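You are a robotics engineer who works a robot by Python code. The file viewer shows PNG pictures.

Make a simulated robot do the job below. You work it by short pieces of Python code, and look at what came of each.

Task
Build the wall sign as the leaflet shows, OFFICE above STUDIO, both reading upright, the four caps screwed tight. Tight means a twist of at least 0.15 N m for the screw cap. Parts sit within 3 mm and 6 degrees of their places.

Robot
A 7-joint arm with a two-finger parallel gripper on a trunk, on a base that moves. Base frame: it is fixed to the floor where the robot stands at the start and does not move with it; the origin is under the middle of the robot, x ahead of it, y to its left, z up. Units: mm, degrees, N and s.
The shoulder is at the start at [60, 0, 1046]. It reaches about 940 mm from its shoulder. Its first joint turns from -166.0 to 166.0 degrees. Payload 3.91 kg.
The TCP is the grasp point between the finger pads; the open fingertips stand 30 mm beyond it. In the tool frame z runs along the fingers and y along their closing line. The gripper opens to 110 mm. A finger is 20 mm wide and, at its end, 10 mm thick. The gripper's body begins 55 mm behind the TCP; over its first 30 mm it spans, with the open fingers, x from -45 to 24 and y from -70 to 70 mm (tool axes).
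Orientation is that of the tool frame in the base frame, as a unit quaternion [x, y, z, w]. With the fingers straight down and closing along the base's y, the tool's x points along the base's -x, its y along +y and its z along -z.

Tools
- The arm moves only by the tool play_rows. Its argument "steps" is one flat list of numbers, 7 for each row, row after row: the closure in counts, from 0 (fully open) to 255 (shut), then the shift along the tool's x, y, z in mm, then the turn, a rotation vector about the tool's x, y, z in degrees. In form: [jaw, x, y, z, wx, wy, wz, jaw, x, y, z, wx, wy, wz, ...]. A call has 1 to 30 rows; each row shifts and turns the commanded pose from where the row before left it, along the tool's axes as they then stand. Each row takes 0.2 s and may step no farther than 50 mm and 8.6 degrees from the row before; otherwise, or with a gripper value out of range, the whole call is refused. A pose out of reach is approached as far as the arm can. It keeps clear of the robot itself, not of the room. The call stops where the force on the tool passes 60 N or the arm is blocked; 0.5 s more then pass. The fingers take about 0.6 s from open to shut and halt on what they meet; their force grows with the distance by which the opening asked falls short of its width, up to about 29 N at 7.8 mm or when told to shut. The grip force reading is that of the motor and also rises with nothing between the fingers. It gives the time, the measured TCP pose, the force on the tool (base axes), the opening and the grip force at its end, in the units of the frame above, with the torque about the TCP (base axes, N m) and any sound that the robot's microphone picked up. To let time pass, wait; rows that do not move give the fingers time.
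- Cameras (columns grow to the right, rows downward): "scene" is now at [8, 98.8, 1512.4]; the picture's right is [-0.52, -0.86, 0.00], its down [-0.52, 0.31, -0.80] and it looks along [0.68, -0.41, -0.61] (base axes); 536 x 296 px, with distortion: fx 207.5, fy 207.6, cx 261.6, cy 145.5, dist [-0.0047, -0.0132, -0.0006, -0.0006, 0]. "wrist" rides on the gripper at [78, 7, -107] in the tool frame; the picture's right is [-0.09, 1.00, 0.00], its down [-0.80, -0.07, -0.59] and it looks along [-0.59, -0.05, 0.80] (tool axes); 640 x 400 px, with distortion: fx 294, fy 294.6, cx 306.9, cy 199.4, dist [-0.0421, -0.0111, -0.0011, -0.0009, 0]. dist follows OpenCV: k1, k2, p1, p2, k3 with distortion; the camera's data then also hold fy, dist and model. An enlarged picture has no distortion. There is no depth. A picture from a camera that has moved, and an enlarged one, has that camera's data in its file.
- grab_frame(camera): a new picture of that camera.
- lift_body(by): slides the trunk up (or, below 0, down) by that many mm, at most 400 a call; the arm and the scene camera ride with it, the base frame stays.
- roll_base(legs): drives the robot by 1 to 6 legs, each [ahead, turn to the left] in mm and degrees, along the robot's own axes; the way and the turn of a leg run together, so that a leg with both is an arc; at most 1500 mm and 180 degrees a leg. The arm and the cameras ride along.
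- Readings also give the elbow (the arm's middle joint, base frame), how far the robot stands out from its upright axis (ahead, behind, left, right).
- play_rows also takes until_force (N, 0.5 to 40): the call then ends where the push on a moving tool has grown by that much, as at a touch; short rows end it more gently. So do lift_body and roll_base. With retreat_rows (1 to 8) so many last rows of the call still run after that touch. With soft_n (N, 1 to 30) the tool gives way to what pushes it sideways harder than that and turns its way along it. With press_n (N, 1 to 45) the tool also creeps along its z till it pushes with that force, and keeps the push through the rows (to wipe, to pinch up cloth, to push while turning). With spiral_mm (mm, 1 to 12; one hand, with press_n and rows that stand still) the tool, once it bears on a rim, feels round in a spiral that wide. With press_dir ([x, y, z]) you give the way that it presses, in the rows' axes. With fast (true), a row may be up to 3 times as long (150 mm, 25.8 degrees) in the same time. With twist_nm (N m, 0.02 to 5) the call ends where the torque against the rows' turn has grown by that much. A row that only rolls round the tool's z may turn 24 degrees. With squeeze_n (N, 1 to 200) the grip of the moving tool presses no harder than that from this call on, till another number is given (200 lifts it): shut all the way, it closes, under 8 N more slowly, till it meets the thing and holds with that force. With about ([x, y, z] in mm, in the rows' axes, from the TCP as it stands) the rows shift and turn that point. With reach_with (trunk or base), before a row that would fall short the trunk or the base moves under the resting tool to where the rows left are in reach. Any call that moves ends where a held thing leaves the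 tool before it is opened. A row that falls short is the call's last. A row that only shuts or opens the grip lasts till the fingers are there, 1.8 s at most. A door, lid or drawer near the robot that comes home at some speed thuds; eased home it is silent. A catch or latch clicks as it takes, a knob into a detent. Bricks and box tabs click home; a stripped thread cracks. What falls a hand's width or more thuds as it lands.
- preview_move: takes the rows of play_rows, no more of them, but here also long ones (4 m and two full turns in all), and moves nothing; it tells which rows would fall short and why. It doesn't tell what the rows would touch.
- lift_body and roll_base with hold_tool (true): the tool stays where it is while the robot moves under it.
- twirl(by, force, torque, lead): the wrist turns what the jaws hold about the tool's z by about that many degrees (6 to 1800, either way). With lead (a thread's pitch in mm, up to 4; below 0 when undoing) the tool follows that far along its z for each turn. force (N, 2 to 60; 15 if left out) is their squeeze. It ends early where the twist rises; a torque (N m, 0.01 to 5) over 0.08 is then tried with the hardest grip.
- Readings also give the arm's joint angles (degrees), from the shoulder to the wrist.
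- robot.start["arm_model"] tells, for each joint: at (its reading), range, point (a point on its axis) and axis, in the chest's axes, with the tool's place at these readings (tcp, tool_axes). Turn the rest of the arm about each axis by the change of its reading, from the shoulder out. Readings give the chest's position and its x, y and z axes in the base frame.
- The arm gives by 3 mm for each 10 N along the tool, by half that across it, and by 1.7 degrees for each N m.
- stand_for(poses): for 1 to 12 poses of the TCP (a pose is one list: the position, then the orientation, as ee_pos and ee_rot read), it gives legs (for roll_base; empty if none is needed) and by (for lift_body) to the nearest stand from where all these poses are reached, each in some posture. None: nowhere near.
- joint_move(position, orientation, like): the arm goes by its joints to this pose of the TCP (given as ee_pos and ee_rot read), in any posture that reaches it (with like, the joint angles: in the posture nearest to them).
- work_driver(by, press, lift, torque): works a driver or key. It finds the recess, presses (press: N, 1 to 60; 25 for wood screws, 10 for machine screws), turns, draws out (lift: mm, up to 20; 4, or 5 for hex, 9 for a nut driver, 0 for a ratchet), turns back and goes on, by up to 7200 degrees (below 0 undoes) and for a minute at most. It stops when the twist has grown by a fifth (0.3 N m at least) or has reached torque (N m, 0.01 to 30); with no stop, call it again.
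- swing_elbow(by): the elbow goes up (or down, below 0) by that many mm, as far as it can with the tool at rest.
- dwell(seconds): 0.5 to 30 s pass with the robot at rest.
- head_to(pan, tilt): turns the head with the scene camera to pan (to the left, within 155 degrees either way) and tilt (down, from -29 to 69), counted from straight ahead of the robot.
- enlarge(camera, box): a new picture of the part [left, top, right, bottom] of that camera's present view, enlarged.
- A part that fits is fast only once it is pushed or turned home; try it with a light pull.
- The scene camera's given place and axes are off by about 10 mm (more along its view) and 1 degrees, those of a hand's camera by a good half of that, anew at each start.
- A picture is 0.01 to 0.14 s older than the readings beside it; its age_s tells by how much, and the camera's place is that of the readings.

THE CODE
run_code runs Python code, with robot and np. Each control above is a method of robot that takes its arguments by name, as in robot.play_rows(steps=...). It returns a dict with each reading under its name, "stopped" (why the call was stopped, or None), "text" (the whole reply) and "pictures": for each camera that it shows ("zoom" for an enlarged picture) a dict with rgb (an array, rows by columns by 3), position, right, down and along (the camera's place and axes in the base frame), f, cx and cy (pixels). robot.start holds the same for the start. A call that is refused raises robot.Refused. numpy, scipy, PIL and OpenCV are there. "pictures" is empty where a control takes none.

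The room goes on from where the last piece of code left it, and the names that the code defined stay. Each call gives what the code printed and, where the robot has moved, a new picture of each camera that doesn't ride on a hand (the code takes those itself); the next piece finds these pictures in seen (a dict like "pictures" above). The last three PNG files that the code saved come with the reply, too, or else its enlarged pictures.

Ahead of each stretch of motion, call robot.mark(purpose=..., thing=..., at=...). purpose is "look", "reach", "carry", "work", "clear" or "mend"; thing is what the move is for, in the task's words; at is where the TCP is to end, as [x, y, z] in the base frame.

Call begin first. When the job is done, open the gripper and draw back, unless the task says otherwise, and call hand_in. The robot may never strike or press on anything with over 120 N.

Request:
begin()

```text
The code runs in /workdir/runs/start0.
clock: 0.0
ee_pos: [317.9, -238.8, 1131.0]
ee_rot: [0.0, 1.0, 0.0, 0.0]
wrist_force: [-0.1, -0.3, 0.4]
ft_torque: [0.02, 0.0, 0.03]
finger_gap: 109.9
gripper_force: 0.2
joint angles: [-17.6, -7.5, -55.4, 115.4, -6.6, 69.1, -35.2]
elbow: [41.6, -38.0, 1425.7]
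trunk travel left (down, up): [-491.0, 119.0]
robot x, y, heading: [0.3, -0.7, 0.3]
stands out: [372.0, 250.0, 258.0, 308.0]
chest position: [0.7, 0.3, 1045.2]
chest axes: [[1.0, 0.0, 0.0], [0.0, 1.0, 0.0], [0.0, 0.0, 1.0]]
head pan, tilt: [-31.2, 37.2]
at 0 s; pictures: scene
```

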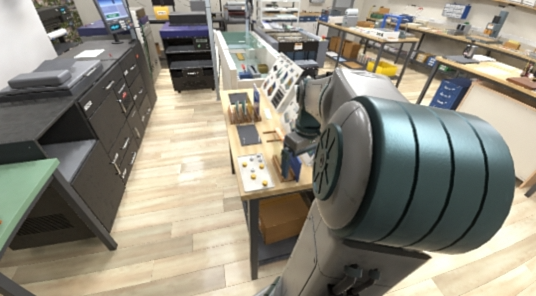

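```python
from PIL import Image
import json
print({k:(v if k not in('pictures',) else None) for k,v in robot.start.items()})
def save(p,name,s=1):
    im=Image.fromarray(p['rgb'])
    if s!=1: im=im.resize((int(im.width*s),int(im.height*s)),Image.LANCZOS)
    im.save(name)
r=robot.enlarge(camera='scene',box=[200,40,340,210])
print(r['text'])
p=r['pictures']['zoom'];print({k:(v if k!='rgb' else v.shape) for k,v in p.items()})
save(p,'a.png')
r=robot.grab_frame(camera='wrist')
p=r['pictures']['wrist'];print({k:(v if k!='rgb' else v.shape) for k,v in p.items()})
save(p,'b.png')
```

```text
{'stopped': None, 'text': 'clock: 0.0\nee_pos: [317.9, -238.8, 1131.0]\nee_rot: [0.0, 1.0, 0.0, 0.0]\nwrist_force: [-0.1, -0.3, 0.4]\nft_torque: [0.02, 0.0, 0.03]\nfinger_gap: 109.9\ngripper_force: 0.2\njoint angles: [-17.6, -7.5, -55.4, 115.4, -6.6, 69.1, -35.2]\nelbow: [41.6, -38.0, 1425.7]\ntrunk travel left (down, up): [-491.0, 119.0]\nrobot x, y, heading: [0.3, -0.7, 0.3]\nstands out: [372.0, 250.0, 258.0, 308.0]\nchest position: [0.7, 0.3, 1045.2]\nchest axes: [[1.0, 0.0, 0.0], [0.0, 1.0, 0.0], [0.0, 0.0, 1.0]]\nhead pan, tilt: [-31.2, 37.2]', 'clock': 0.0, 'ee_pos': [317.9, -238.8, 1131.0], 'ee_rot': [0.0, 1.0, 0.0, 0.0], 'wrist_force': [-0.1, -0.3, 0.4], 'ft_torque': [0.02, 0.0, 0.03], 'finger_gap': 109.9, 'gripper_force': 0.2, 'joint angles': [-17.6, -7.5, -55.4, 115.4, -6.6, 69.1, -35.2], 'elbow': [41.6, -38.0, 1425.7], 'trunk travel left (down, up)': [-491.0, 119.0], 'robot x, y, heading': [0.3, -0.7, 0.3], 'stands out': [372.0, 250.0, 258.0, 308.0], 'chest position': [0.7, 0.3, 1045.2], 'chest axes': [[1.0, 0.0, 0.0], [0.0, 1.0, 0.0], [0.0, 0.0, 1.0]], 'head pan, tilt': [-31.2, 37.2], 'pictures': None, 'arm_model': {'at': [-17.6, -7.5, -55.37, 115.35, -6.6, 69.07, -35.17], 'range':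 [[-164.0, 164.0], [-84.0, 118.0], [-147.0, 147.0], [2.0, 147.0], [-164.0, 164.0], [-115.0, 115.0], [-172.0, 172.0]], 'point': [[60.0, 0.0, -159.9], [60.0, 0.0, 0.1], [45.8, -4.5, 113.1], [42.4, -38.2, 379.6], [136.4, -109.7, 374.6], [318.1, -237.8, 289.6], [318.1, -237.8, 219.6]], 'axis': [[0.0, 0.0, -1.0], [-0.3023, 0.9532, 0.0], [-0.1244, -0.0395, 0.9914], [0.6058, 0.7883, 0.1074], [0.7634, -0.538, -0.3575], [0.576, 0.8174, 0.0], [-0.0002, 0.0002, -1.0]], 'slides': [False, False, False, False, False, False, False], 'tcp': [318.1, -237.7, 84.6], 'tool_axes': [[-1.0, 0.0001, 0.0002], [0.0001, 1.0, 0.0002], [-0.0002, 0.0002, -1.0]]}}
1.72 times; it has an f, cx and cy of its own
{'position': array([   8. ,   98.8, 1512.4]), 'right': array([-0.5184, -0.8551,  0.    ]), 'down': array([-0.5175,  0.3137, -0.7961]), 'along': array([ 0.6807, -0.4127, -0.6052]), 'f': 357.4, 'cx': 253.2, 'cy': 182.1, 'age_s': 0.107, 'rgb': (294, 536, 3)}
{'position': array([ 240.8, -230.7, 1237. ]), 'right': array([8.840e-02, 9.961e-01, 2.000e-04]), 'down': array([ 0.8013, -0.0712,  0.5939]), 'along': array([ 0.5916, -0.0523, -0.8045]), 'f': 294.0, 'cx': 306.9, 'cy': 199.4, 'fy': 294.6, 'dist': array([-0.0421, -0.0111, -0.0011, -0.0009,  0.    ]), 'model': 'radial', 'age_s': 0.126, 'rgb': (400, 640, 3)}
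at 0 s; pictures: a.png, b.png
```

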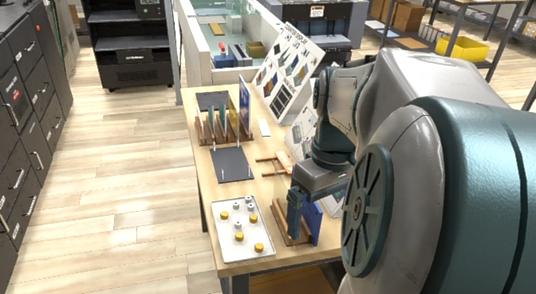

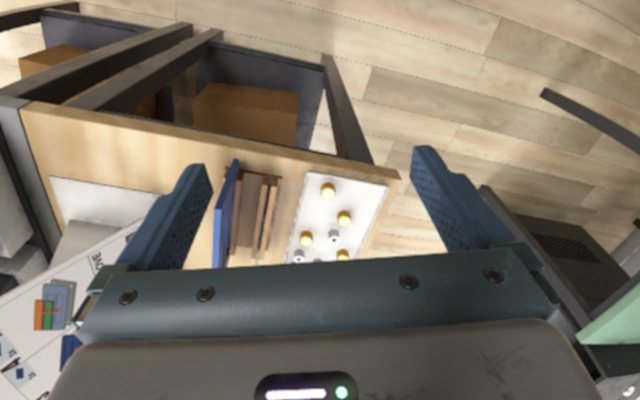

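```python
def zoom(box,name,cam='scene',s=2):
    r=robot.enlarge(camera=cam,box=box)
    p=r['pictures']['zoom']
    save(p,name,s)
    return p
z1=zoom([225,140,315,200],'a.png')
z2=zoom([215,85,305,150],'b.png')
z3=zoom([245,50,325,115],'c.png')
```

```text
at 0 s; pictures: a.png, b.png, c.png
```

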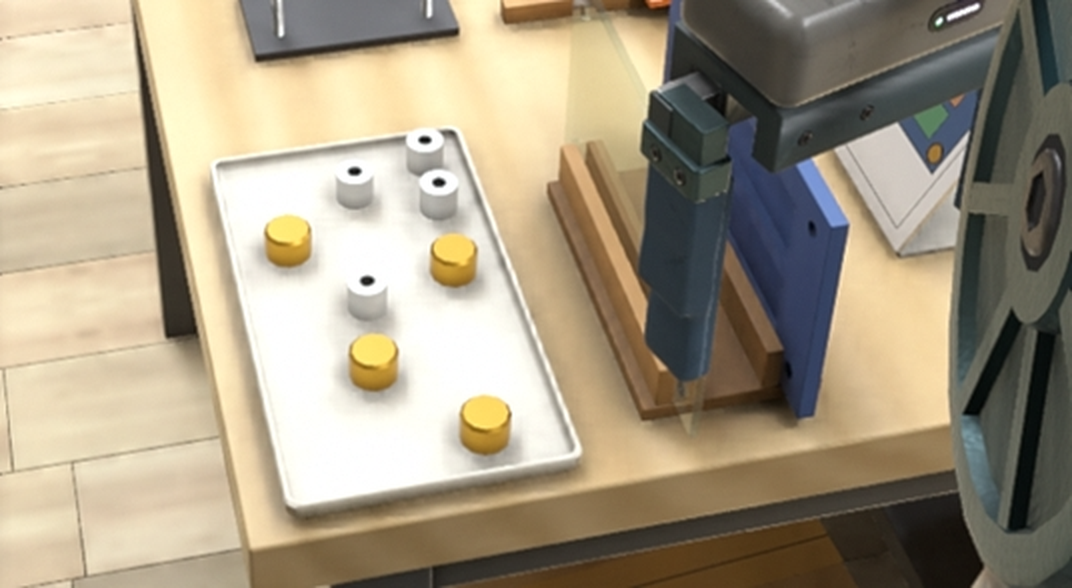

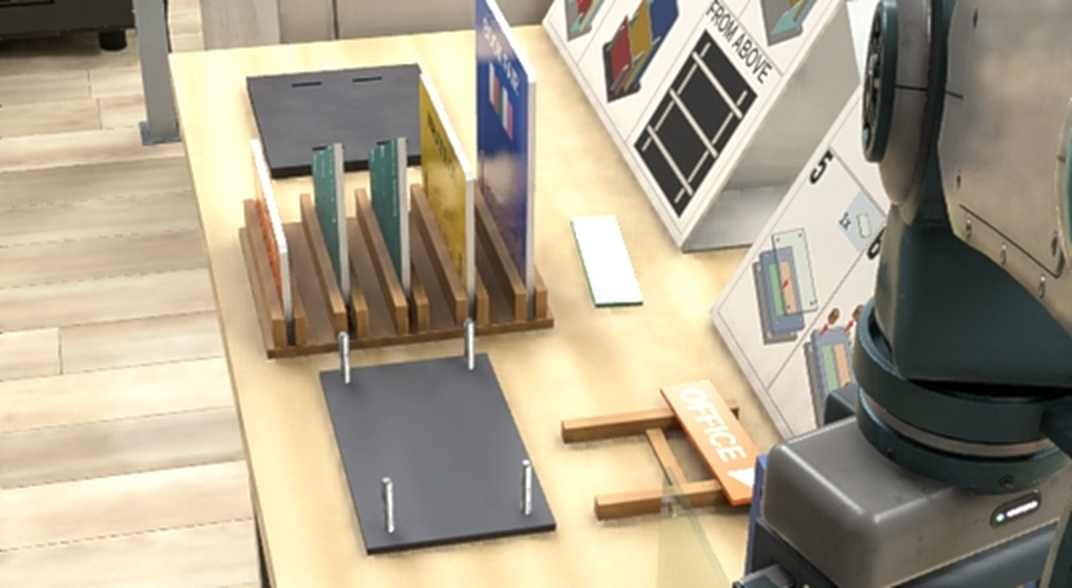

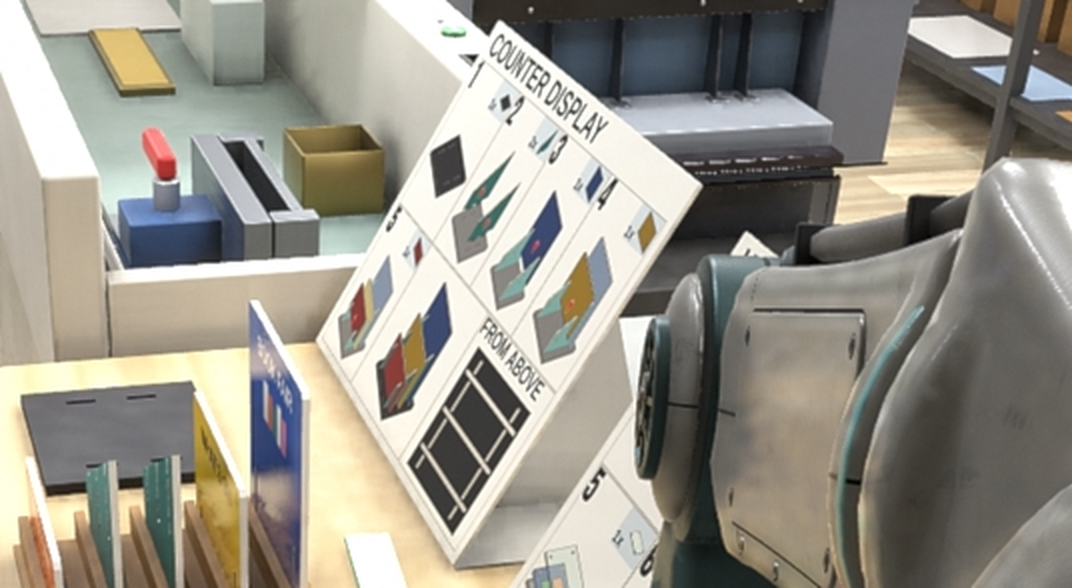

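```python
import cv2
from scipy.spatial.transform import Rotation as Rot
def ray(p,u,v,s=1):
    u=(u+0.5)/s-0.5; v=(v+0.5)/s-0.5
    if 'dist' in p and p['dist'] is not None:
        K=np.array([[p['f'],0,p['cx']],[0,p.get('fy',p['f']),p['cy']],[0,0,1.]])
        x,y=cv2.undistortPoints(np.array([[[u,v]]],float),K,np.array(p['dist'],float))[0,0]
    else:
        x=(u-p['cx'])/p['f']; y=(v-p['cy'])/p.get('fy',p['f'])
    d=x*np.array(p['right'])+y*np.array(p['down'])+np.array(p['along'])
    return np.array(p['position'],float),d/np.linalg.norm(d)
def onz(p,u,v,z,s=1):
    o,d=ray(p,u,v,s); return o+d*(z-o[2])/d[2]
def tri(*rays):
    A=np.zeros((3,3));b=np.zeros(3)
    for o,d in rays:
        M=np.eye(3)-np.outer(d,d);A+=M;b+=M@o
    x=np.linalg.solve(A,b)
    return x,[float(np.linalg.norm(np.cross(x-o,d))) for o,d in rays]
def proj(p,X,s=1):
    X=np.atleast_2d(np.array(X,float))-np.array(p['position'])
    x=X@np.array(p['right']);y=X@np.array(p['down']);z=X@np.array(p['along'])
    x=x/z;y=y/z
    if 'dist' in p and p['dist'] is not None:
        k1,k2,p1,p2,k3=p['dist'];r2=x*x+y*y;k=1+k1*r2+k2*r2*r2+k3*r2**3
        x,y=x*k+2*p1*x*y+p2*(r2+2*x*x),y*k+p1*(r2+2*y*y)+2*p2*x*y
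    u=x*p['f']+p['cx'];v=y*p.get('fy',p['f'])+p['cy']
    return np.stack([(u+.5)*s-.5,(v+.5)*s-.5],1)
np.set_printoptions(precision=1,suppress=True)
w1=zoom([260,150,420,270],'a.png','wrist',1.5)
w2=zoom([0,200,200,400],'b.png','wrist',1.5)
w3=zoom([180,140,320,280],'c.png','wrist',1.5)
print({k:(v if k!='rgb' else v.shape) for k,v in w1.items()})
```

```text
{'position': array([ 240.8, -230.7, 1237. ]), 'right': array([0.1, 1. , 0. ]), 'down': array([ 0.8, -0.1,  0.6]), 'along': array([ 0.6, -0.1, -0.8]), 'f': 964.8, 'cx': 209.5, 'cy': 162.9, 'age_s': 0.126, 'rgb': (397, 640, 3)}
at 0 s; pictures: a.png, b.png, c.png
```

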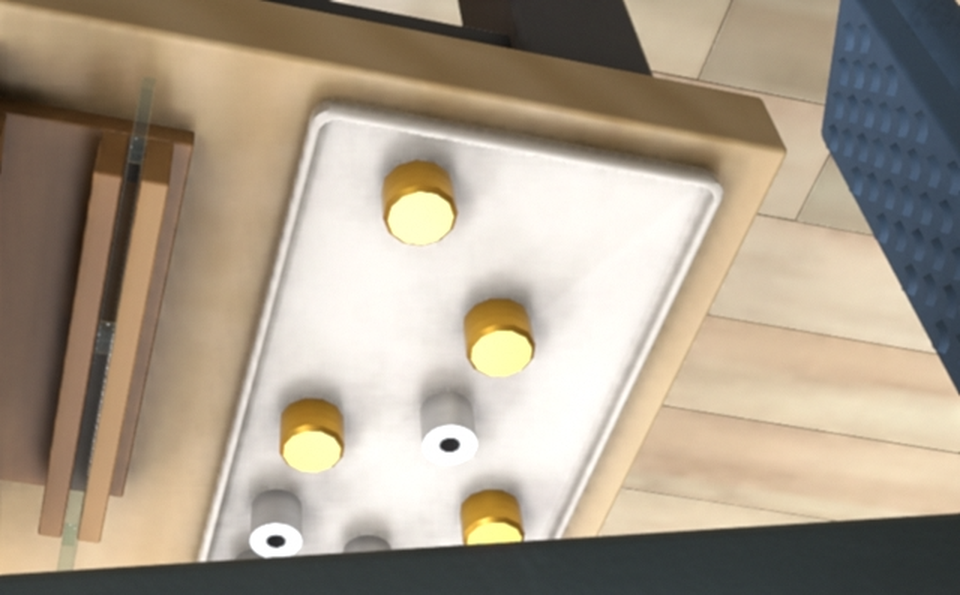

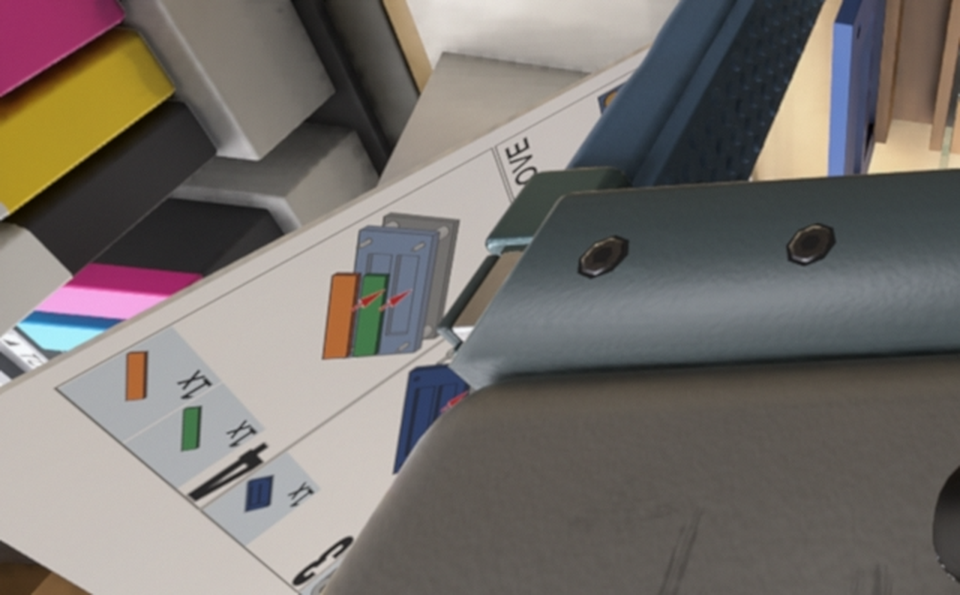

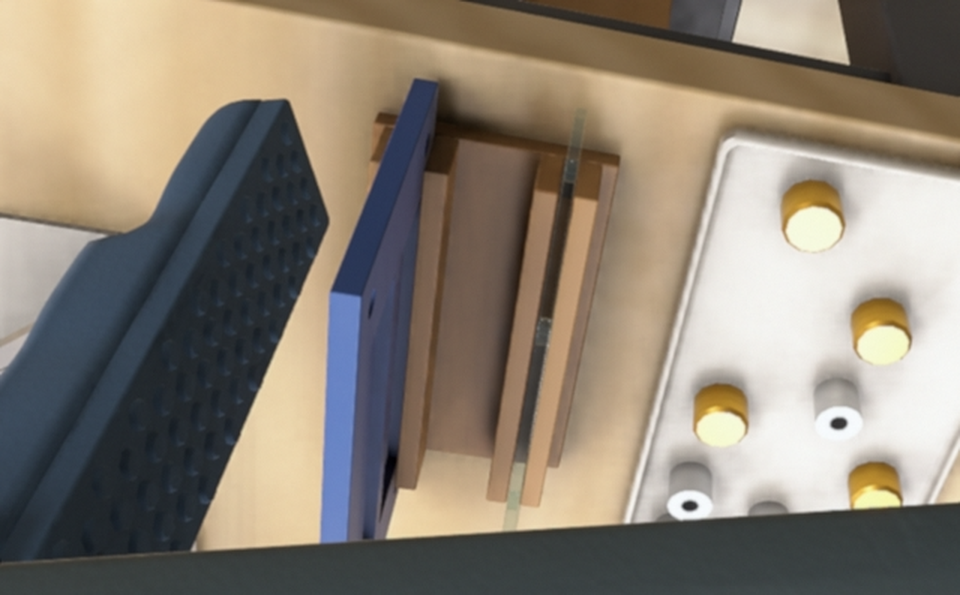

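```python
for n,a,b in [('cap1',(485,412),(420,218)),('cap2',(373,350),(500,351)),('cap3',(453,249),(311,450)),('sp1',(367,281),(450,444)),('sp2',(439,183),(275,541)),('corner',(249,548),(786,150))]:
    print(n,tri(ray(z1,*a,2),ray(w1,*b,1.5)))
for H in (780,800,820):
  print(H)
  for n,p,a in [('near corner',z1,(249,548)),('near edge',z1,(950,425)),('far corner',z2,(170,57)),('far edge',z2,(540,27)),('base',z2,(367,549)),('base',z2,(555,525)),('base',z2,(486,353)),('base',z2,(320,372)),('white',z2,(572,217)),('white',z2,(612,215)),('white',z2,(642,302)),('white',z2,(595,305)),('leaflet',z2,(711,317)),('leaflet',z1,(900,255))]:
    print(n,onz(p,*a,H,2))
s0=robot.grab_frame(camera='scene')['pictures']['scene'];save(s0,'a.png',2.5)
```

```text
cap1 (array([ 507.1, -220.7,  868.4]), [2.18968993822552, 2.189689938225652])
cap2 (array([ 562.2, -196.8,  870.4]), [1.9166841317267445, 1.916684131726934])
cap3 (array([ 607.2, -264.4,  863.8]), [0.7635355663838719, 0.7635355663836237])
sp1 (array([ 600.8, -215. ,  872.3]), [1.1514852498512402, 1.1514852498511874])
sp2 (array([ 649.4, -281.7,  866.6]), [0.003880505877404221, 0.0038805058775235545])
corner (array([ 500. , -105.4,  858.7]), [3.594434349601331, 3.594434349601157])
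780
near corner [ 564.2 -130.3  780. ]
near edge [ 455.8 -451.8  780. ]
far corner [1705.7 -493.1  780. ]
far edge [1583.  -843.4  780. ]
base [ 891.2 -298.3  780. ]
base [ 850.6 -415.3  780. ]
base [1061.3 -483.3  780. ]
base [1101.4 -365.8  780. ]
white [1213.6 -653.   780. ]
white [1199.3 -683.7  780. ]
white [1064.4 -624.8  780. ]
white [1079.4 -591.   780. ]
leaflet [1017.6 -657.5  780. ]
leaflet [ 559.6 -511.   780. ]
800
near corner [ 549. -124.  800.]
near edge [ 443.6 -436.7  800. ]
far corner [1659.4 -476.9  800. ]
far edge [1540.  -817.6  800. ]
base [ 867.1 -287.5  800. ]
base [ 827.6 -401.3  800. ]
base [1032.6 -467.4  800. ]
base [1071.5 -353.1  800. ]
white [1180.7 -632.5  800. ]
white [1166.7 -662.3  800. ]
white [1035.5 -605.   800. ]
white [1050.2 -572.2  800. ]
leaflet [ 990.1 -636.8  800. ]
leaflet [ 544.5 -494.4  800. ]
820
near corner [ 533.8 -117.8  820. ]
near edge [ 431.3 -421.7  820. ]
far corner [1613.  -460.8  820. ]
far edge [1497.  -791.9  820. ]
base [ 843.  -276.6  820. ]
base [ 804.6 -387.3  820. ]
base [1003.8 -451.5  820. ]
base [1041.6 -340.4  820. ]
white [1147.8 -612.   820. ]
white [1134.2 -641.   820. ]
white [1006.7 -585.3  820. ]
white [1020.9 -553.3  820. ]
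leaflet [ 962.5 -616.2  820. ]
leaflet [ 529.5 -477.7  820. ]
at 0 s; pictures: a.png
```

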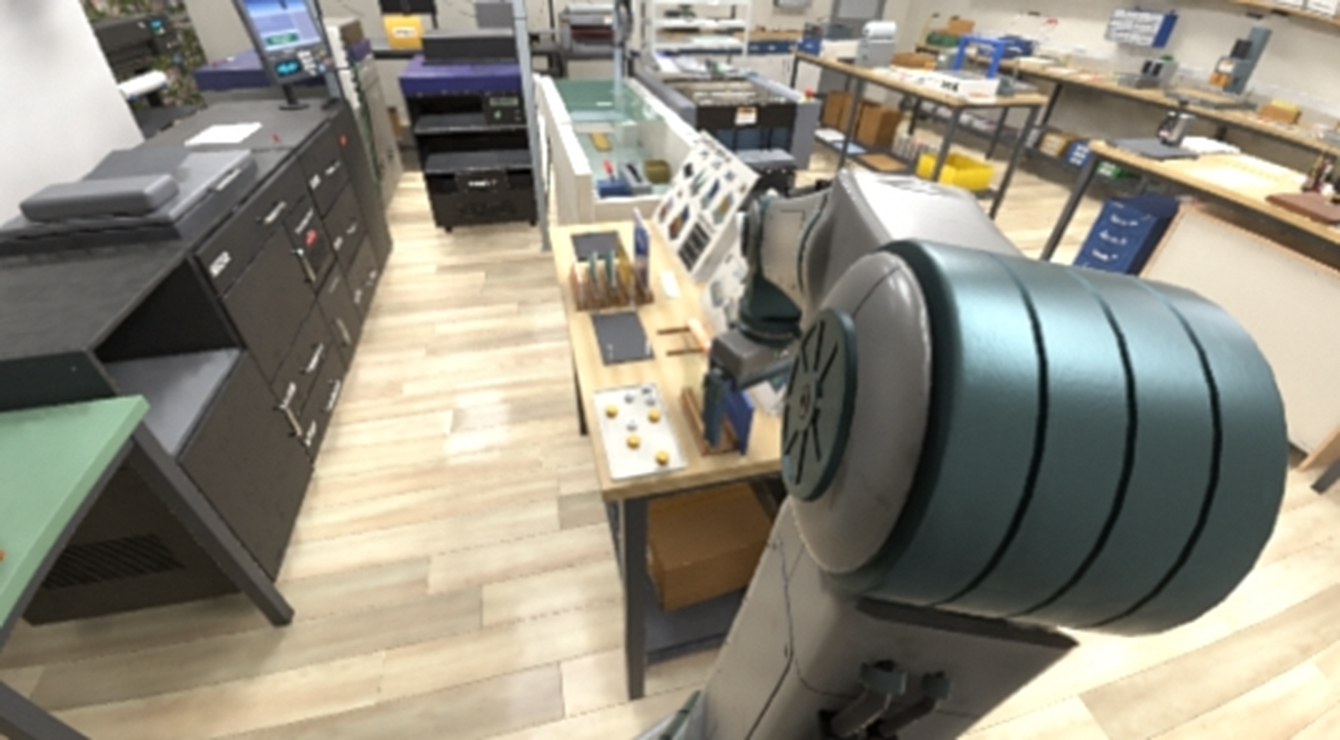

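```python
for n,a,z in [('green leg',(285,622),0),('printer',(277,585),0),('printer',(313,465),0),('printer',(392,250),0),('green corner',(147,400),850),('green corner',(147,400),750),('green edge',(0,600),800),('bench leg',(636,697),0),('bench far leg',(583,433),0),('purple',(440,228),0),('leg2',(50,735),0)]:
    print(n,onz(s0,*a,z,2.5))
H=850
O=onz(z1,249,548,H,2); F=onz(z2,170,57,H,2)
u=(F-O)/np.linalg.norm(F-O); v=np.array([u[1],-u[0],0]);print(O,u*100,v*100,np.degrees(np.arctan2(u[1],u[0])))
for n,p,a in [('near edge',z1,(950,425)),('far corner',z2,(170,57)),('far edge',z2,(540,27)),('base',z2,(367,549)),('base',z2,(555,525)),('base',z2,(486,353)),('base',z2,(320,372)),('white',z2,(572,217)),('white',z2,(612,215)),('white',z2,(642,302)),('white',z2,(595,305)),('leaflet',z2,(711,317)),('leaflet',z1,(900,255)),('rack',z1,(642,418)),('rack',z1,(548,190)),('rest',z2,(563,443)),('rest',z2,(598,520)),('rack2',z2,(270,360)),('rack2',z2,(552,326))]:
    q=onz(p,*a,H,2);print(n,q,np.array([(q-O)@u,(q-O)@v]))
for n,a,z in [('green leg',(285,622),0),('printer',(277,585),0),('printer',(313,465),0),('printer',(392,250),0),('green corner',(147,400),850),('bench leg',(636,697),0)]:
    q=onz(s0,*a,z,2.5);print(n,np.array([(q-O)@u,(q-O)@v]))
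```

```text
green leg [1203.2  641.8    0. ]
printer [1348.4  658.7    0. ]
printer [1843.7  524.8    0. ]
printer [3734.2  -71.1    0. ]
green corner [1170.4  559.6  850. ]
green corner [1345.9  629.2  750. ]
green edge [817.6 739.2 800. ]
bench leg [ 503.2 -144.4    0. ]
bench far leg [1464.5 -439.9   -0. ]
purple [3950.9 -440.1    0. ]
leg2 [1165.2 1217.6    0. ]
[ 511.  -108.4  850. ] [ 95.3 -30.3   0. ] [-30.3 -95.3   0. ] -17.632247818283332
near edge [ 413.  -399.2  850. ] [ -5.3 306.8]
far corner [1543.5 -436.5  850. ] [1083.3    0. ]
far edge [1432.5 -753.3  850. ] [1073.5  335.5]
base [ 806.8 -260.4  850. ] [327.9  55.3]
base [ 770.  -366.2  850. ] [325.  167.3]
base [ 960.6 -427.7  850. ] [525.2 168.1]
base [ 996.9 -321.4  850. ] [527.5  55.8]
white [1098.4 -581.2  850. ] [703.  272.7]
white [1085.4 -608.9  850. ] [699. 303.]
white [ 963.4 -555.6  850. ] [566.6 289.2]
white [ 977.  -525.1  850. ] [570.3 256. ]
leaflet [ 921.2 -585.2  850. ] [535.3 330.2]
leaflet [ 506.9 -452.8  850. ] [100.3 329.5]
rack [ 485.8 -287.   850. ] [ 30.  177.9]
rack [ 633.3 -335.   850. ] [185.2 178.9]
rest [ 841.4 -415.5  850. ] [407.9 192.6]
rest [ 761.1 -390.7  850. ] [323.8 193.3]
rack2 [1028.  -299.2  850. ] [550.5  25.3]
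rack2 [ 968.  -484.3  850. ] [549.4 219.8]
green leg [ 432.4 -924.6]
printer [ 565.7 -984.7]
printer [ 1078.3 -1007.1]
printer [ 3060.5 -1011.8]
green corner [ 426.1 -836.4]
bench leg [ 3.5 36.7]
at 0 s; pictures: none, as the robot has not moved
```

```python
from scipy.optimize import minimize,least_squares
def sim_legs(legs,x=0,y=0,h=0):
    P=[]
    for L,a in legs:
        for i in range(40):
            h+=np.radians(a)/80;x+=L/40*np.cos(h);y+=L/40*np.sin(h);h+=np.radians(a)/80;P.append((x,y,h))
    return np.array(P)
goal=O+420*u-410*v
def clear(P):
    q=P[:,:2]-O[:2];U=q@u[:2];V=q@v[:2]
    return np.hypot(np.minimum(U,0),np.minimum(V,0)),U,V
def res(p):
    legs=p.reshape(-1,2);P=sim_legs(legs);c,U,V=clear(P)
    return np.r_[(P[-1,:2]-goal[:2])*3,(np.degrees(P[-1,2])+107.6)*10,np.minimum(c-385,0),np.minimum(V+470,0),legs[:,0].sum()*.02,legs[:,1]*.2]
s=least_squares(res,np.array([150,40,800,-60,100,-80.]),bounds=([0,-180]*3,[1500,180]*3))
legs=s.x.reshape(-1,2);P=sim_legs(legs);c,U,V=clear(P);print(legs,c.min(),V.min(),P[-1],goal)
hand=P[:,:2]+np.stack([318*np.cos(P[:,2])+239*np.sin(P[:,2]),318*np.sin(P[:,2])-239*np.cos(P[:,2])],1)
print(np.c_[U,V,(hand-O[:2])@u[:2],(hand-O[:2])@v[:2]][::8])
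```

```text
[[   0.    50.8]
 [1148.6  -84.6]
 [   0.   -73.8]] 384.12718744970834 -440.6945899954395 [1035.4  155.2   -1.9] [1035.5  155.1  850. ]
[[-519.8   51.5 -141.6  174.6]
 [-519.8   51.5 -125.8  105.9]
 [-519.8   51.5 -122.4   35.5]
 [-519.8   51.5 -131.4  -34.5]
 [-519.8   51.5 -152.7 -101.7]
 [-508.8   25.  -162.4 -170.5]
 [-387.2 -168.9    1.2 -255. ]
 [-214.3 -319.   182.3 -288.3]
 [  -5.3 -412.2  365.2 -267.4]
 [ 221.8 -440.5  534.1 -194.1]
 [ 420.  -410.   648.5  -84.4]
 [ 420.  -410.   558.   -37. ]
 [ 420.  -410.   458.5  -14.1]
 [ 420.  -410.   356.4  -17.3]
 [ 420.  -410.   258.4  -46.5]]
at 0 s; pictures: none, as the robot has not moved
```

```python
s=least_squares(res,np.array([150,40,800,-60,160,-80.]),bounds=([80,-180,0,-180,120,-180],[1500,180]*3))
legs=s.x.reshape(-1,2);P=sim_legs(legs);c,U,V=clear(P);print(legs,c.min(),V.min(),P[-1],goal)
assert c.min()>360 and V.min()>-500
robot.mark(purpose='reach',thing='wall sign parts on the bench',at=[712,-76,1131])
r=robot.roll_base(legs=[[float(a),float(b)] for a,b in legs]);print(r['text'])
robot.mark(purpose='look',thing='leaflet',at=r['ee_pos'])
r=robot.head_to(pan=-12,tilt=45);print(r['text'])
```

```text
[[ 80.   48.1]
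 [998.4 -70.1]
 [120.  -85. ]] 378.0463027849472 -480.9391708721315 [1031.   144.9   -1.9] [1035.5  155.1  850. ]
clock: 11.0
ee_pos: [721.2, -94.7, 1132.4]
ee_rot: [0.809, 0.588, 0.001, 0.0]
wrist_force: [0.8, -0.3, 0.4]
ft_torque: [0.0, 0.0, 0.03]
finger_gap: 109.9
gripper_force: 0.0
joint angles: [-17.5, -7.5, -55.2, 115.3, -6.6, 69.1, -35.1]
elbow: [996.4, 108.1, 1427.0]
trunk travel left (down, up): [-491.0, 119.0]
robot x, y, heading: [1044.4, 133.1, -107.9]
stands out: [372.0, 252.0, 258.0, 307.0]
chest position: [1045.3, 132.9, 1046.6]
chest axes: [[-0.309, -0.9511, 0.0002], [0.9511, -0.309, -0.0001], [0.0002, 0.0002, 1.0]]
head pan, tilt: [-31.2, 37.2]
cut short: leg 2
clock: 12.3
ee_pos: [721.0, -94.7, 1132.3]
ee_rot: [0.809, 0.588, 0.001, 0.0]
wrist_force: [-0.1, 0.3, 1.1]
ft_torque: [0.04, 0.0, 0.01]
finger_gap: 109.9
gripper_force: 0.0
joint angles: [-17.5, -7.5, -55.2, 115.3, -6.6, 69.1, -35.1]
elbow: [996.4, 108.1, 1427.0]
trunk travel left (down, up): [-491.0, 119.0]
robot x, y, heading: [1044.5, 133.2, -107.9]
stands out: [372.0, 252.0, 258.0, 307.0]
chest position: [1045.2, 132.8, 1046.6]
chest axes: [[-0.3092, -0.951, 0.0], [0.951, -0.3092, 0.0], [0.0, 0.0, 1.0]]
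head pan, tilt: [-11.9, 45.1]
at 12 s; pictures: scene
```

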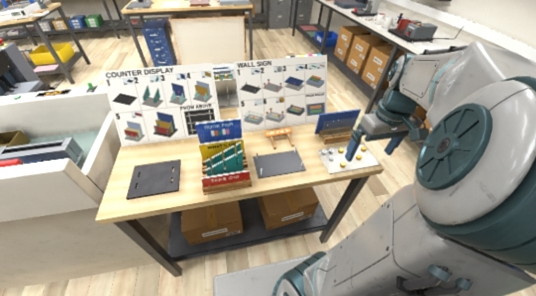

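```python
s1=seen['scene'];print({k:(v if k!='rgb' else v.shape) for k,v in s1.items()})
l1=zoom([232,52,332,134],'a.png')
l2=zoom([234,54,330,100],'b.png',s=2.5)
l3=zoom([236,88,326,134],'c.png',s=2.5)
```

```text
{'position': array([1165.8,   80.8, 1499.4]), 'right': array([-0.9,  0.5,  0. ]), 'down': array([ 0.4,  0.6, -0.7]), 'along': array([-0.4, -0.6, -0.7]), 'f': 207.5, 'cx': 261.6, 'cy': 145.5, 'fy': 207.6, 'dist': array([-0., -0., -0., -0.,  0.]), 'model': 'radial', 'age_s': 0.102, 'rgb': (296, 536, 3)}
at 12 s; pictures: a.png, b.png, c.png
```

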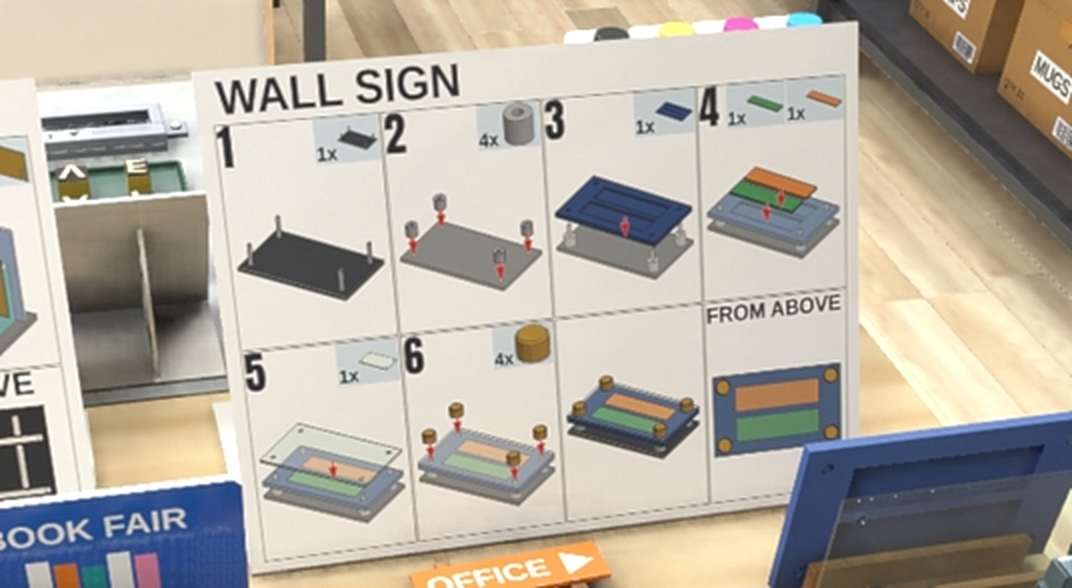

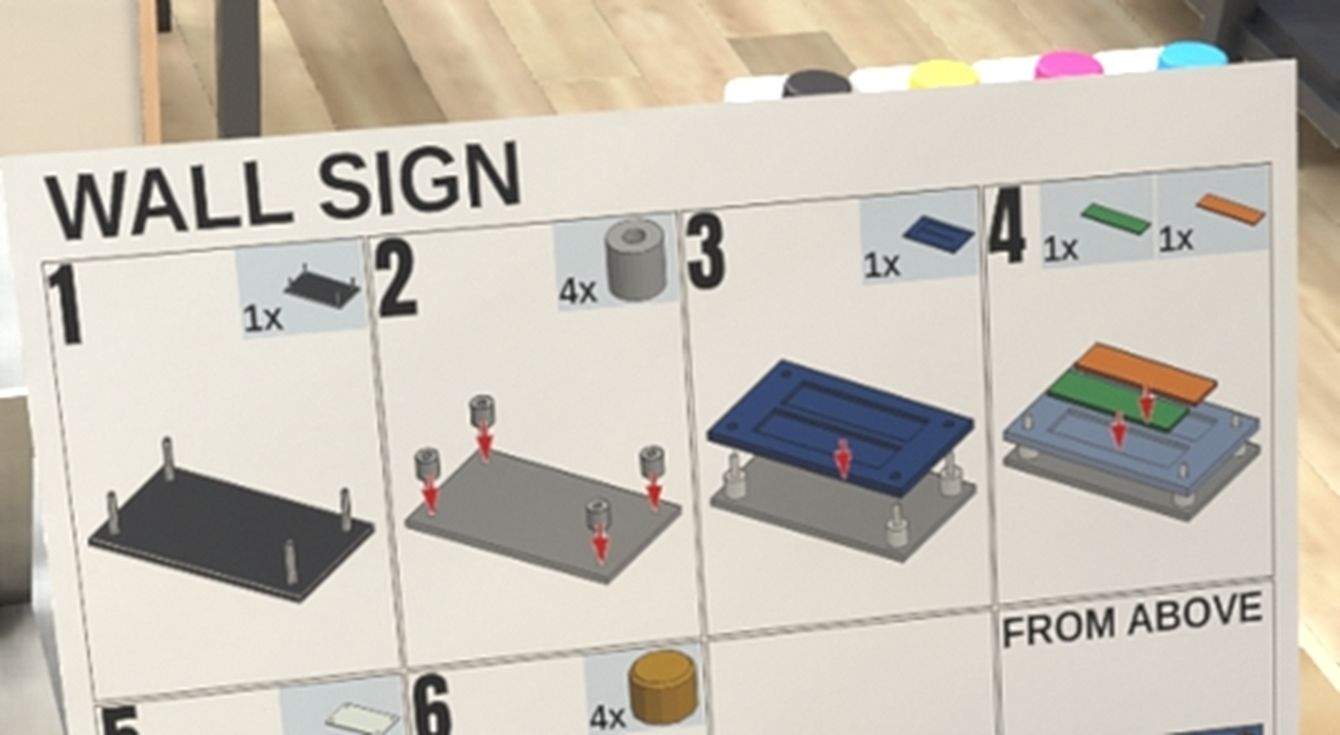

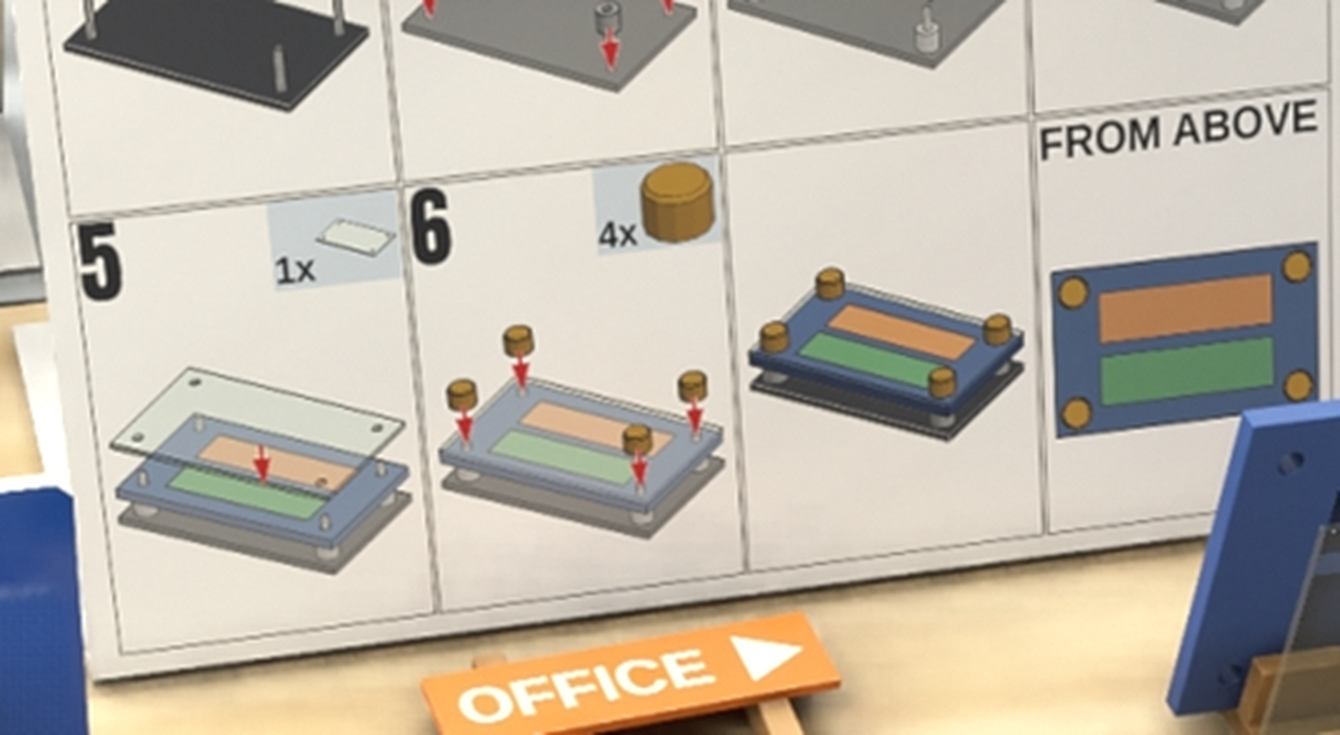

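```python
p1=zoom([238,122,322,182],'a.png',s=2.5)
p2=zoom([300,105,390,178],'b.png',s=2.5)
p3=zoom([190,115,280,195],'c.png',s=2.5)
```

```text
at 12 s; pictures: a.png, b.png, c.png
```

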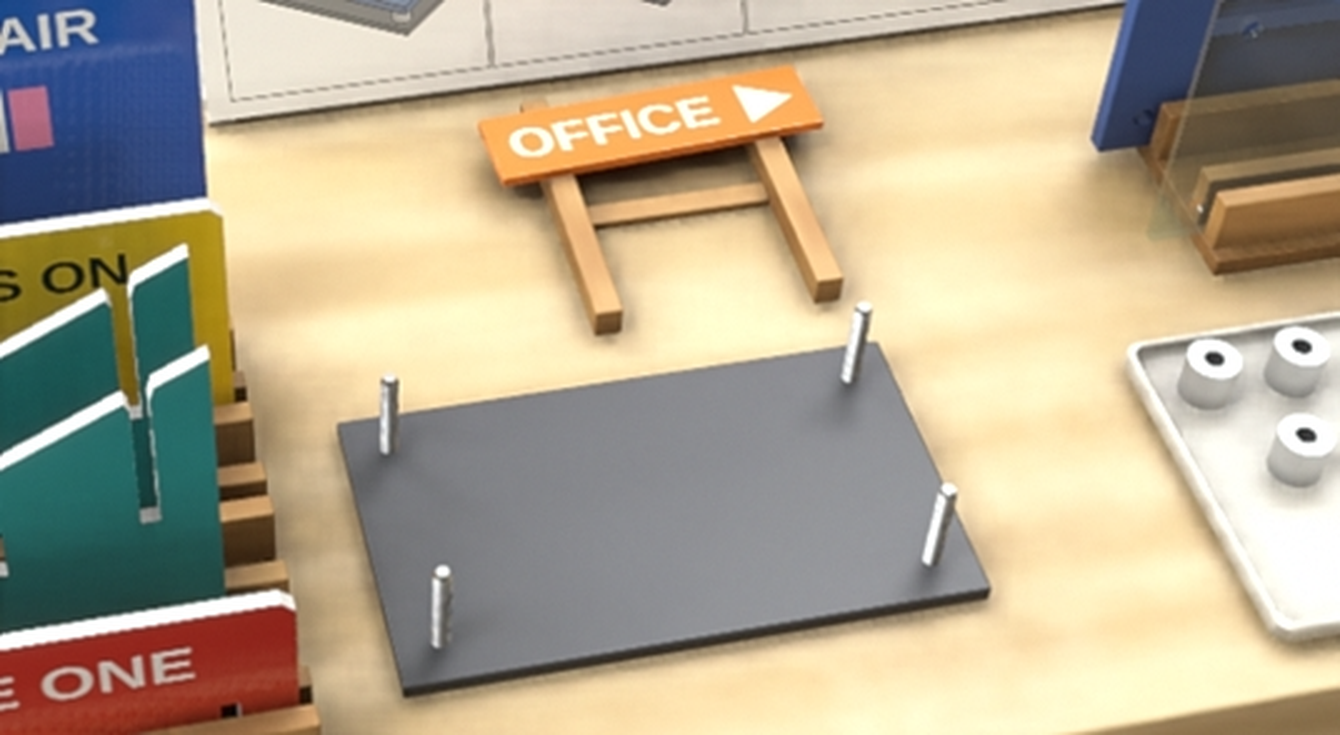

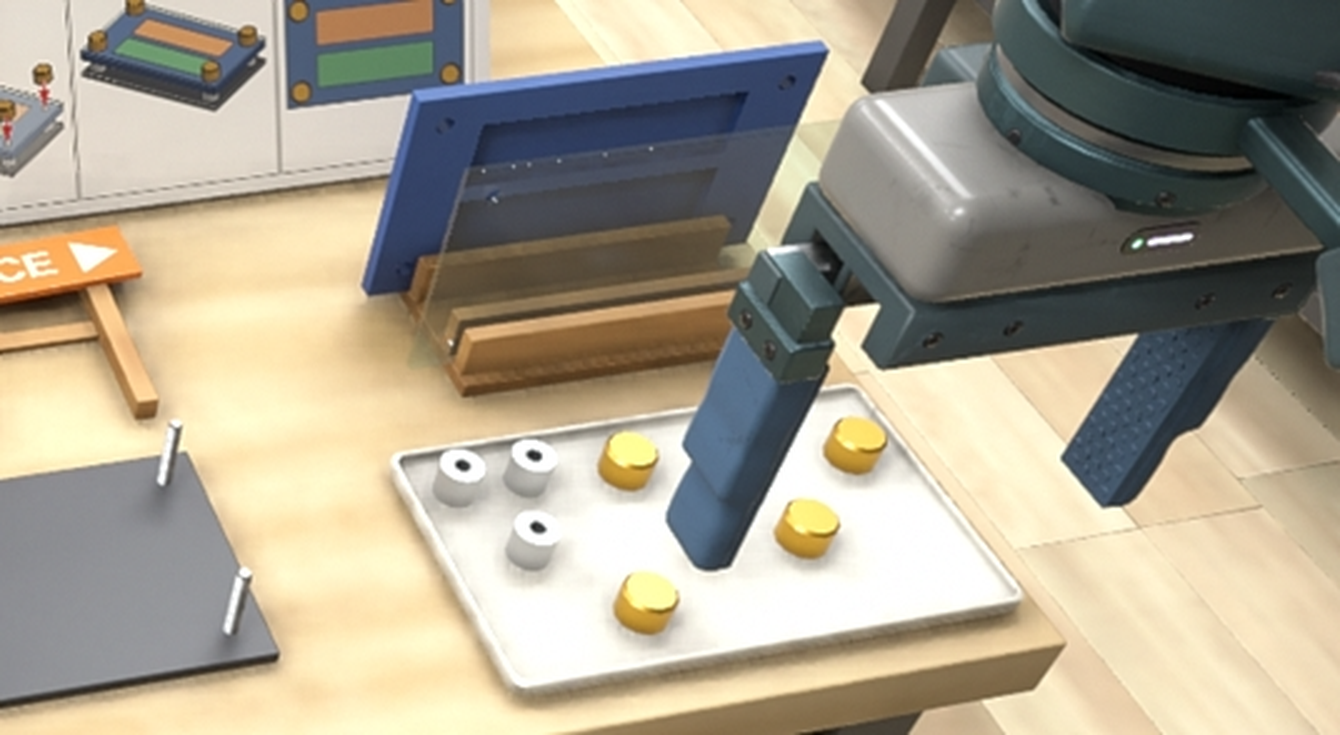

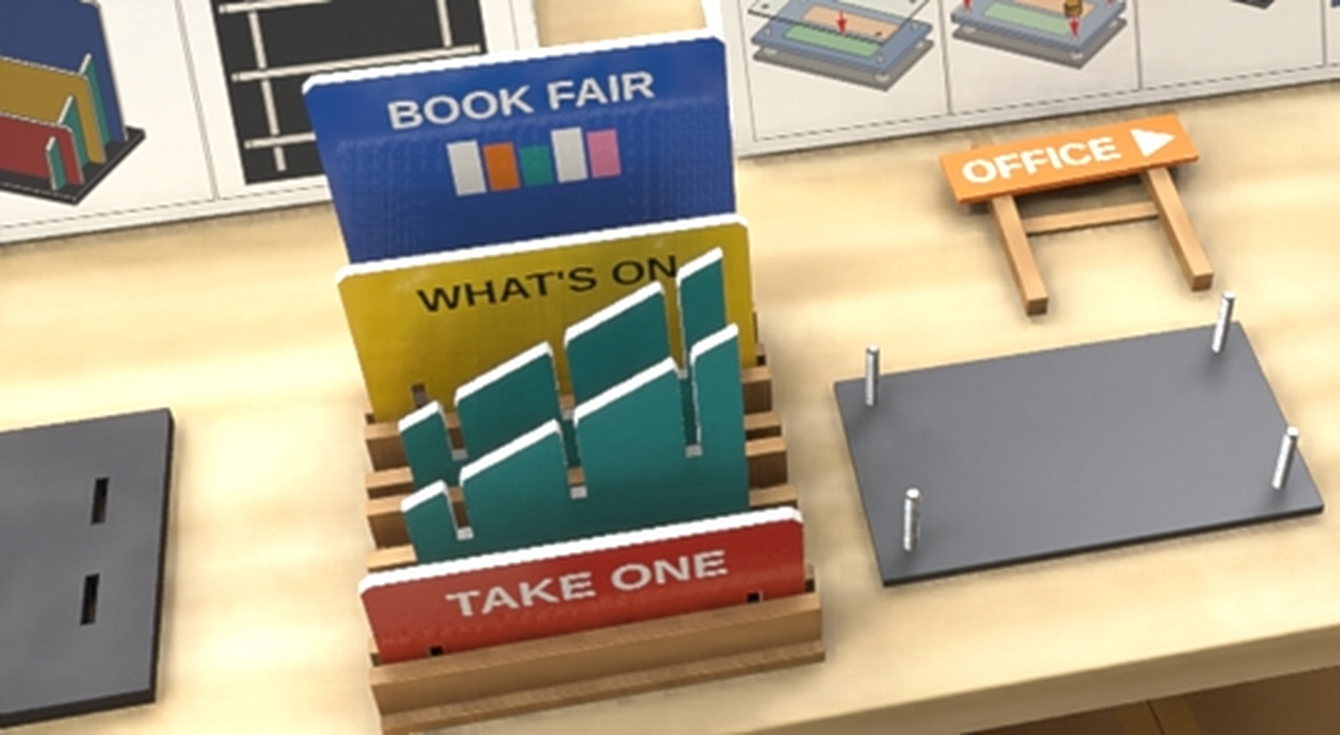

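```python
def crop(p,box,name,s=8):
    im=Image.fromarray(p['rgb']).crop(box);im=im.resize((im.width*s,im.height*s),Image.BICUBIC);im.save(name)
crop(z2,(265,95,345,165),'a.png',10)
print(z2['rgb'][112:150:3,300])
pts={'studFL':((345,335),(441,570)),'studBL':((469,321),(389,380)),'studFR':((388,481),(948,487)),'studBR':((526,463),(863,307)),
'cFR':((367,549),(990,589)),'cBR':((555,525),(877,342)),'cBL':((486,353),(337,424)),'cFL':((320,372),(405,690)),'oFL':((661,388),(502,181)),'oBL':((710,381),(477,122)),'oFR':((732,503),(823,124))}
def B(q): 
    q=np.array(q);return np.array([(q-O)@u,(q-O)@v,q[2]])
for n,(a,b) in pts.items():
    x,e=tri(ray(z2,*a,2),ray(p1,*b,2.5));print(n,x,B(x),round(e[0],1))
wa=robot.grab_frame(camera='wrist')['pictures']['wrist'];save(wa,'b.png',2)
```

```text
[[254 255 255]
 [255 255 255]
 [255 254 255]
 [255 255 255]
 [255 255 255]
 [255 255 255]
 [255 255 255]
 [255 255 255]
 [255 255 255]
 [255 255 255]
 [255 255 255]
 [253 255 255]
 [246 255 254]]
studFL [ 935.1 -317.9  915. ] [467.6  71.3 915. ] 4.8
studBL [ 911.3 -392.4  914.3] [467.5 149.4 914.3] 4.6
studFR [ 785.2 -270.9  911.9] [310.6  71.8 911.9] 5.2
studBR [ 761.6 -345.8  911.4] [310.7 150.4 911.4] 5.0
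cFR [ 777.1 -252.   877.3] [297.1  56.3 877.3] 5.7
cBR [ 743.5 -354.8  876.4] [296.2 164.4 876.4] 5.9
cBL [ 921.1 -410.   881. ] [482.1 163.3 881. ] 5.4
cFL [ 953.6 -307.1  881.7] [481.9  55.3 881.7] 4.9
oFL [ 818.8 -477.   887.8] [405.  258.1 887.8] 5.4
oBL [ 810.5 -508.5  887.5] [406.6 290.6 887.5] 5.7
oFR [ 700.2 -447.1  884.6] [282.9 265.5 884.6] 6.0
at 12 s; pictures: a.png, b.png
```

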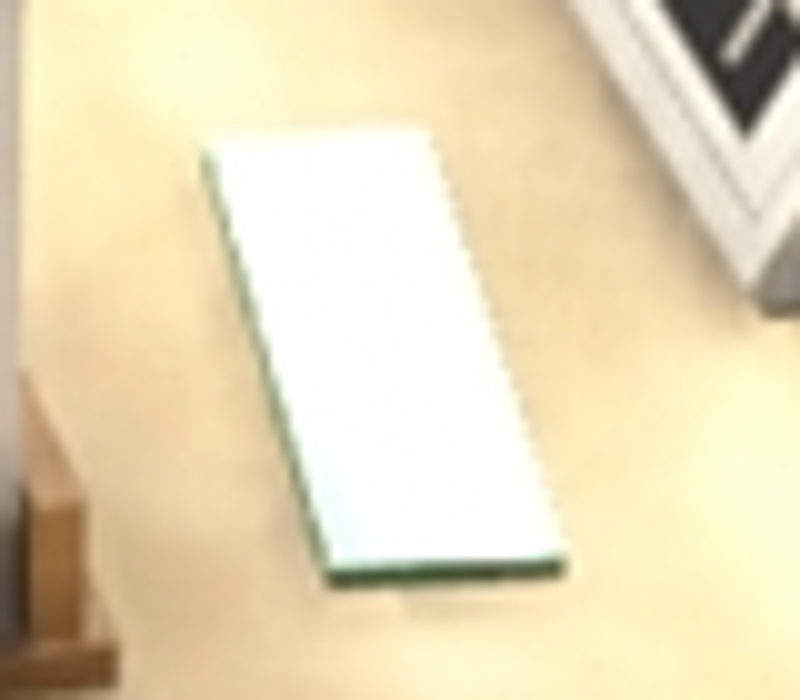

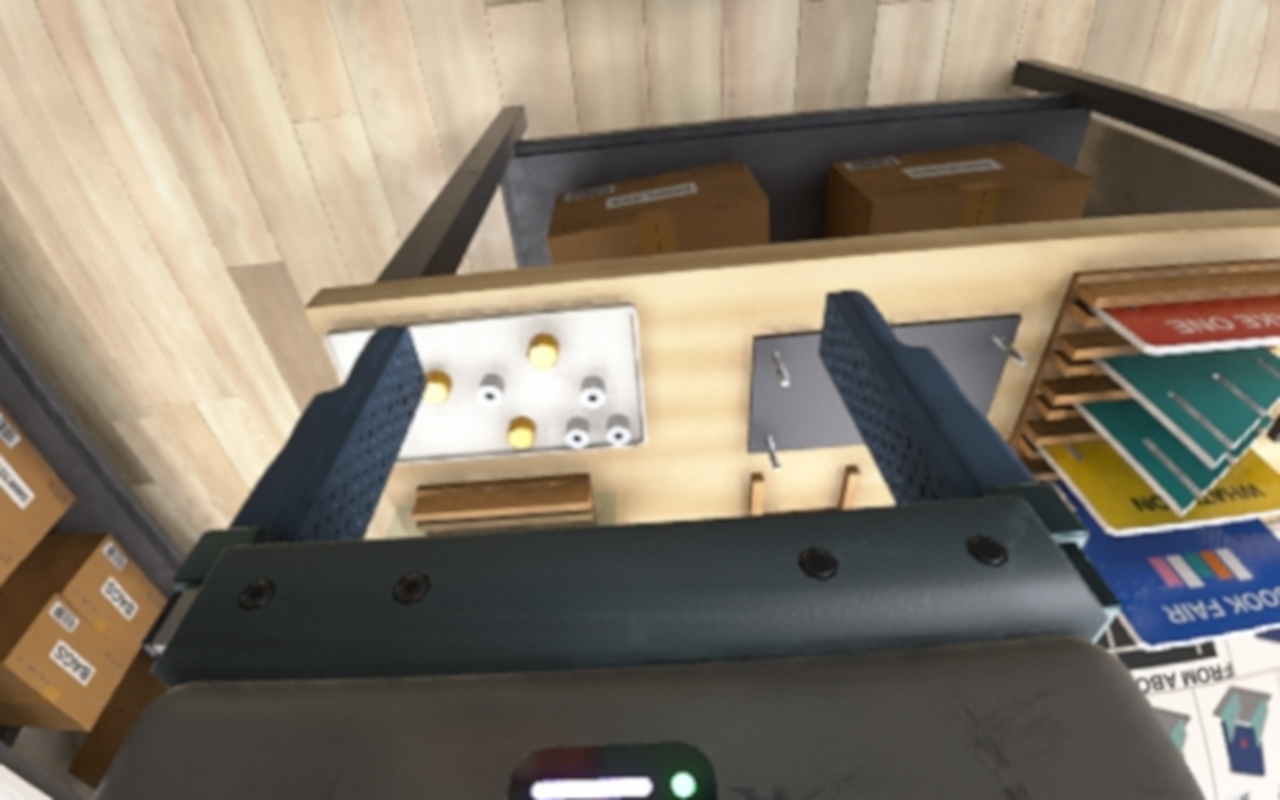

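```python
st_a=r
wa1=zoom([200,140,340,230],'a.png','wrist',2)
wa2=zoom([365,145,525,245],'b.png','wrist',2)
wf1=zoom([140,150,250,220],'f1.png','wrist',1)
wf2=zoom([380,135,490,205],'f2.png','wrist',1)
Image.fromarray(np.hstack([wf1['rgb'],wf2['rgb']])).save('c.png')
print(wf1['f'],wf2['f'],wf1['rgb'].shape)
```

```text
1645.7 1634.2 (397, 640, 3)
at 12 s; pictures: f1.png, f2.png, c.png
```

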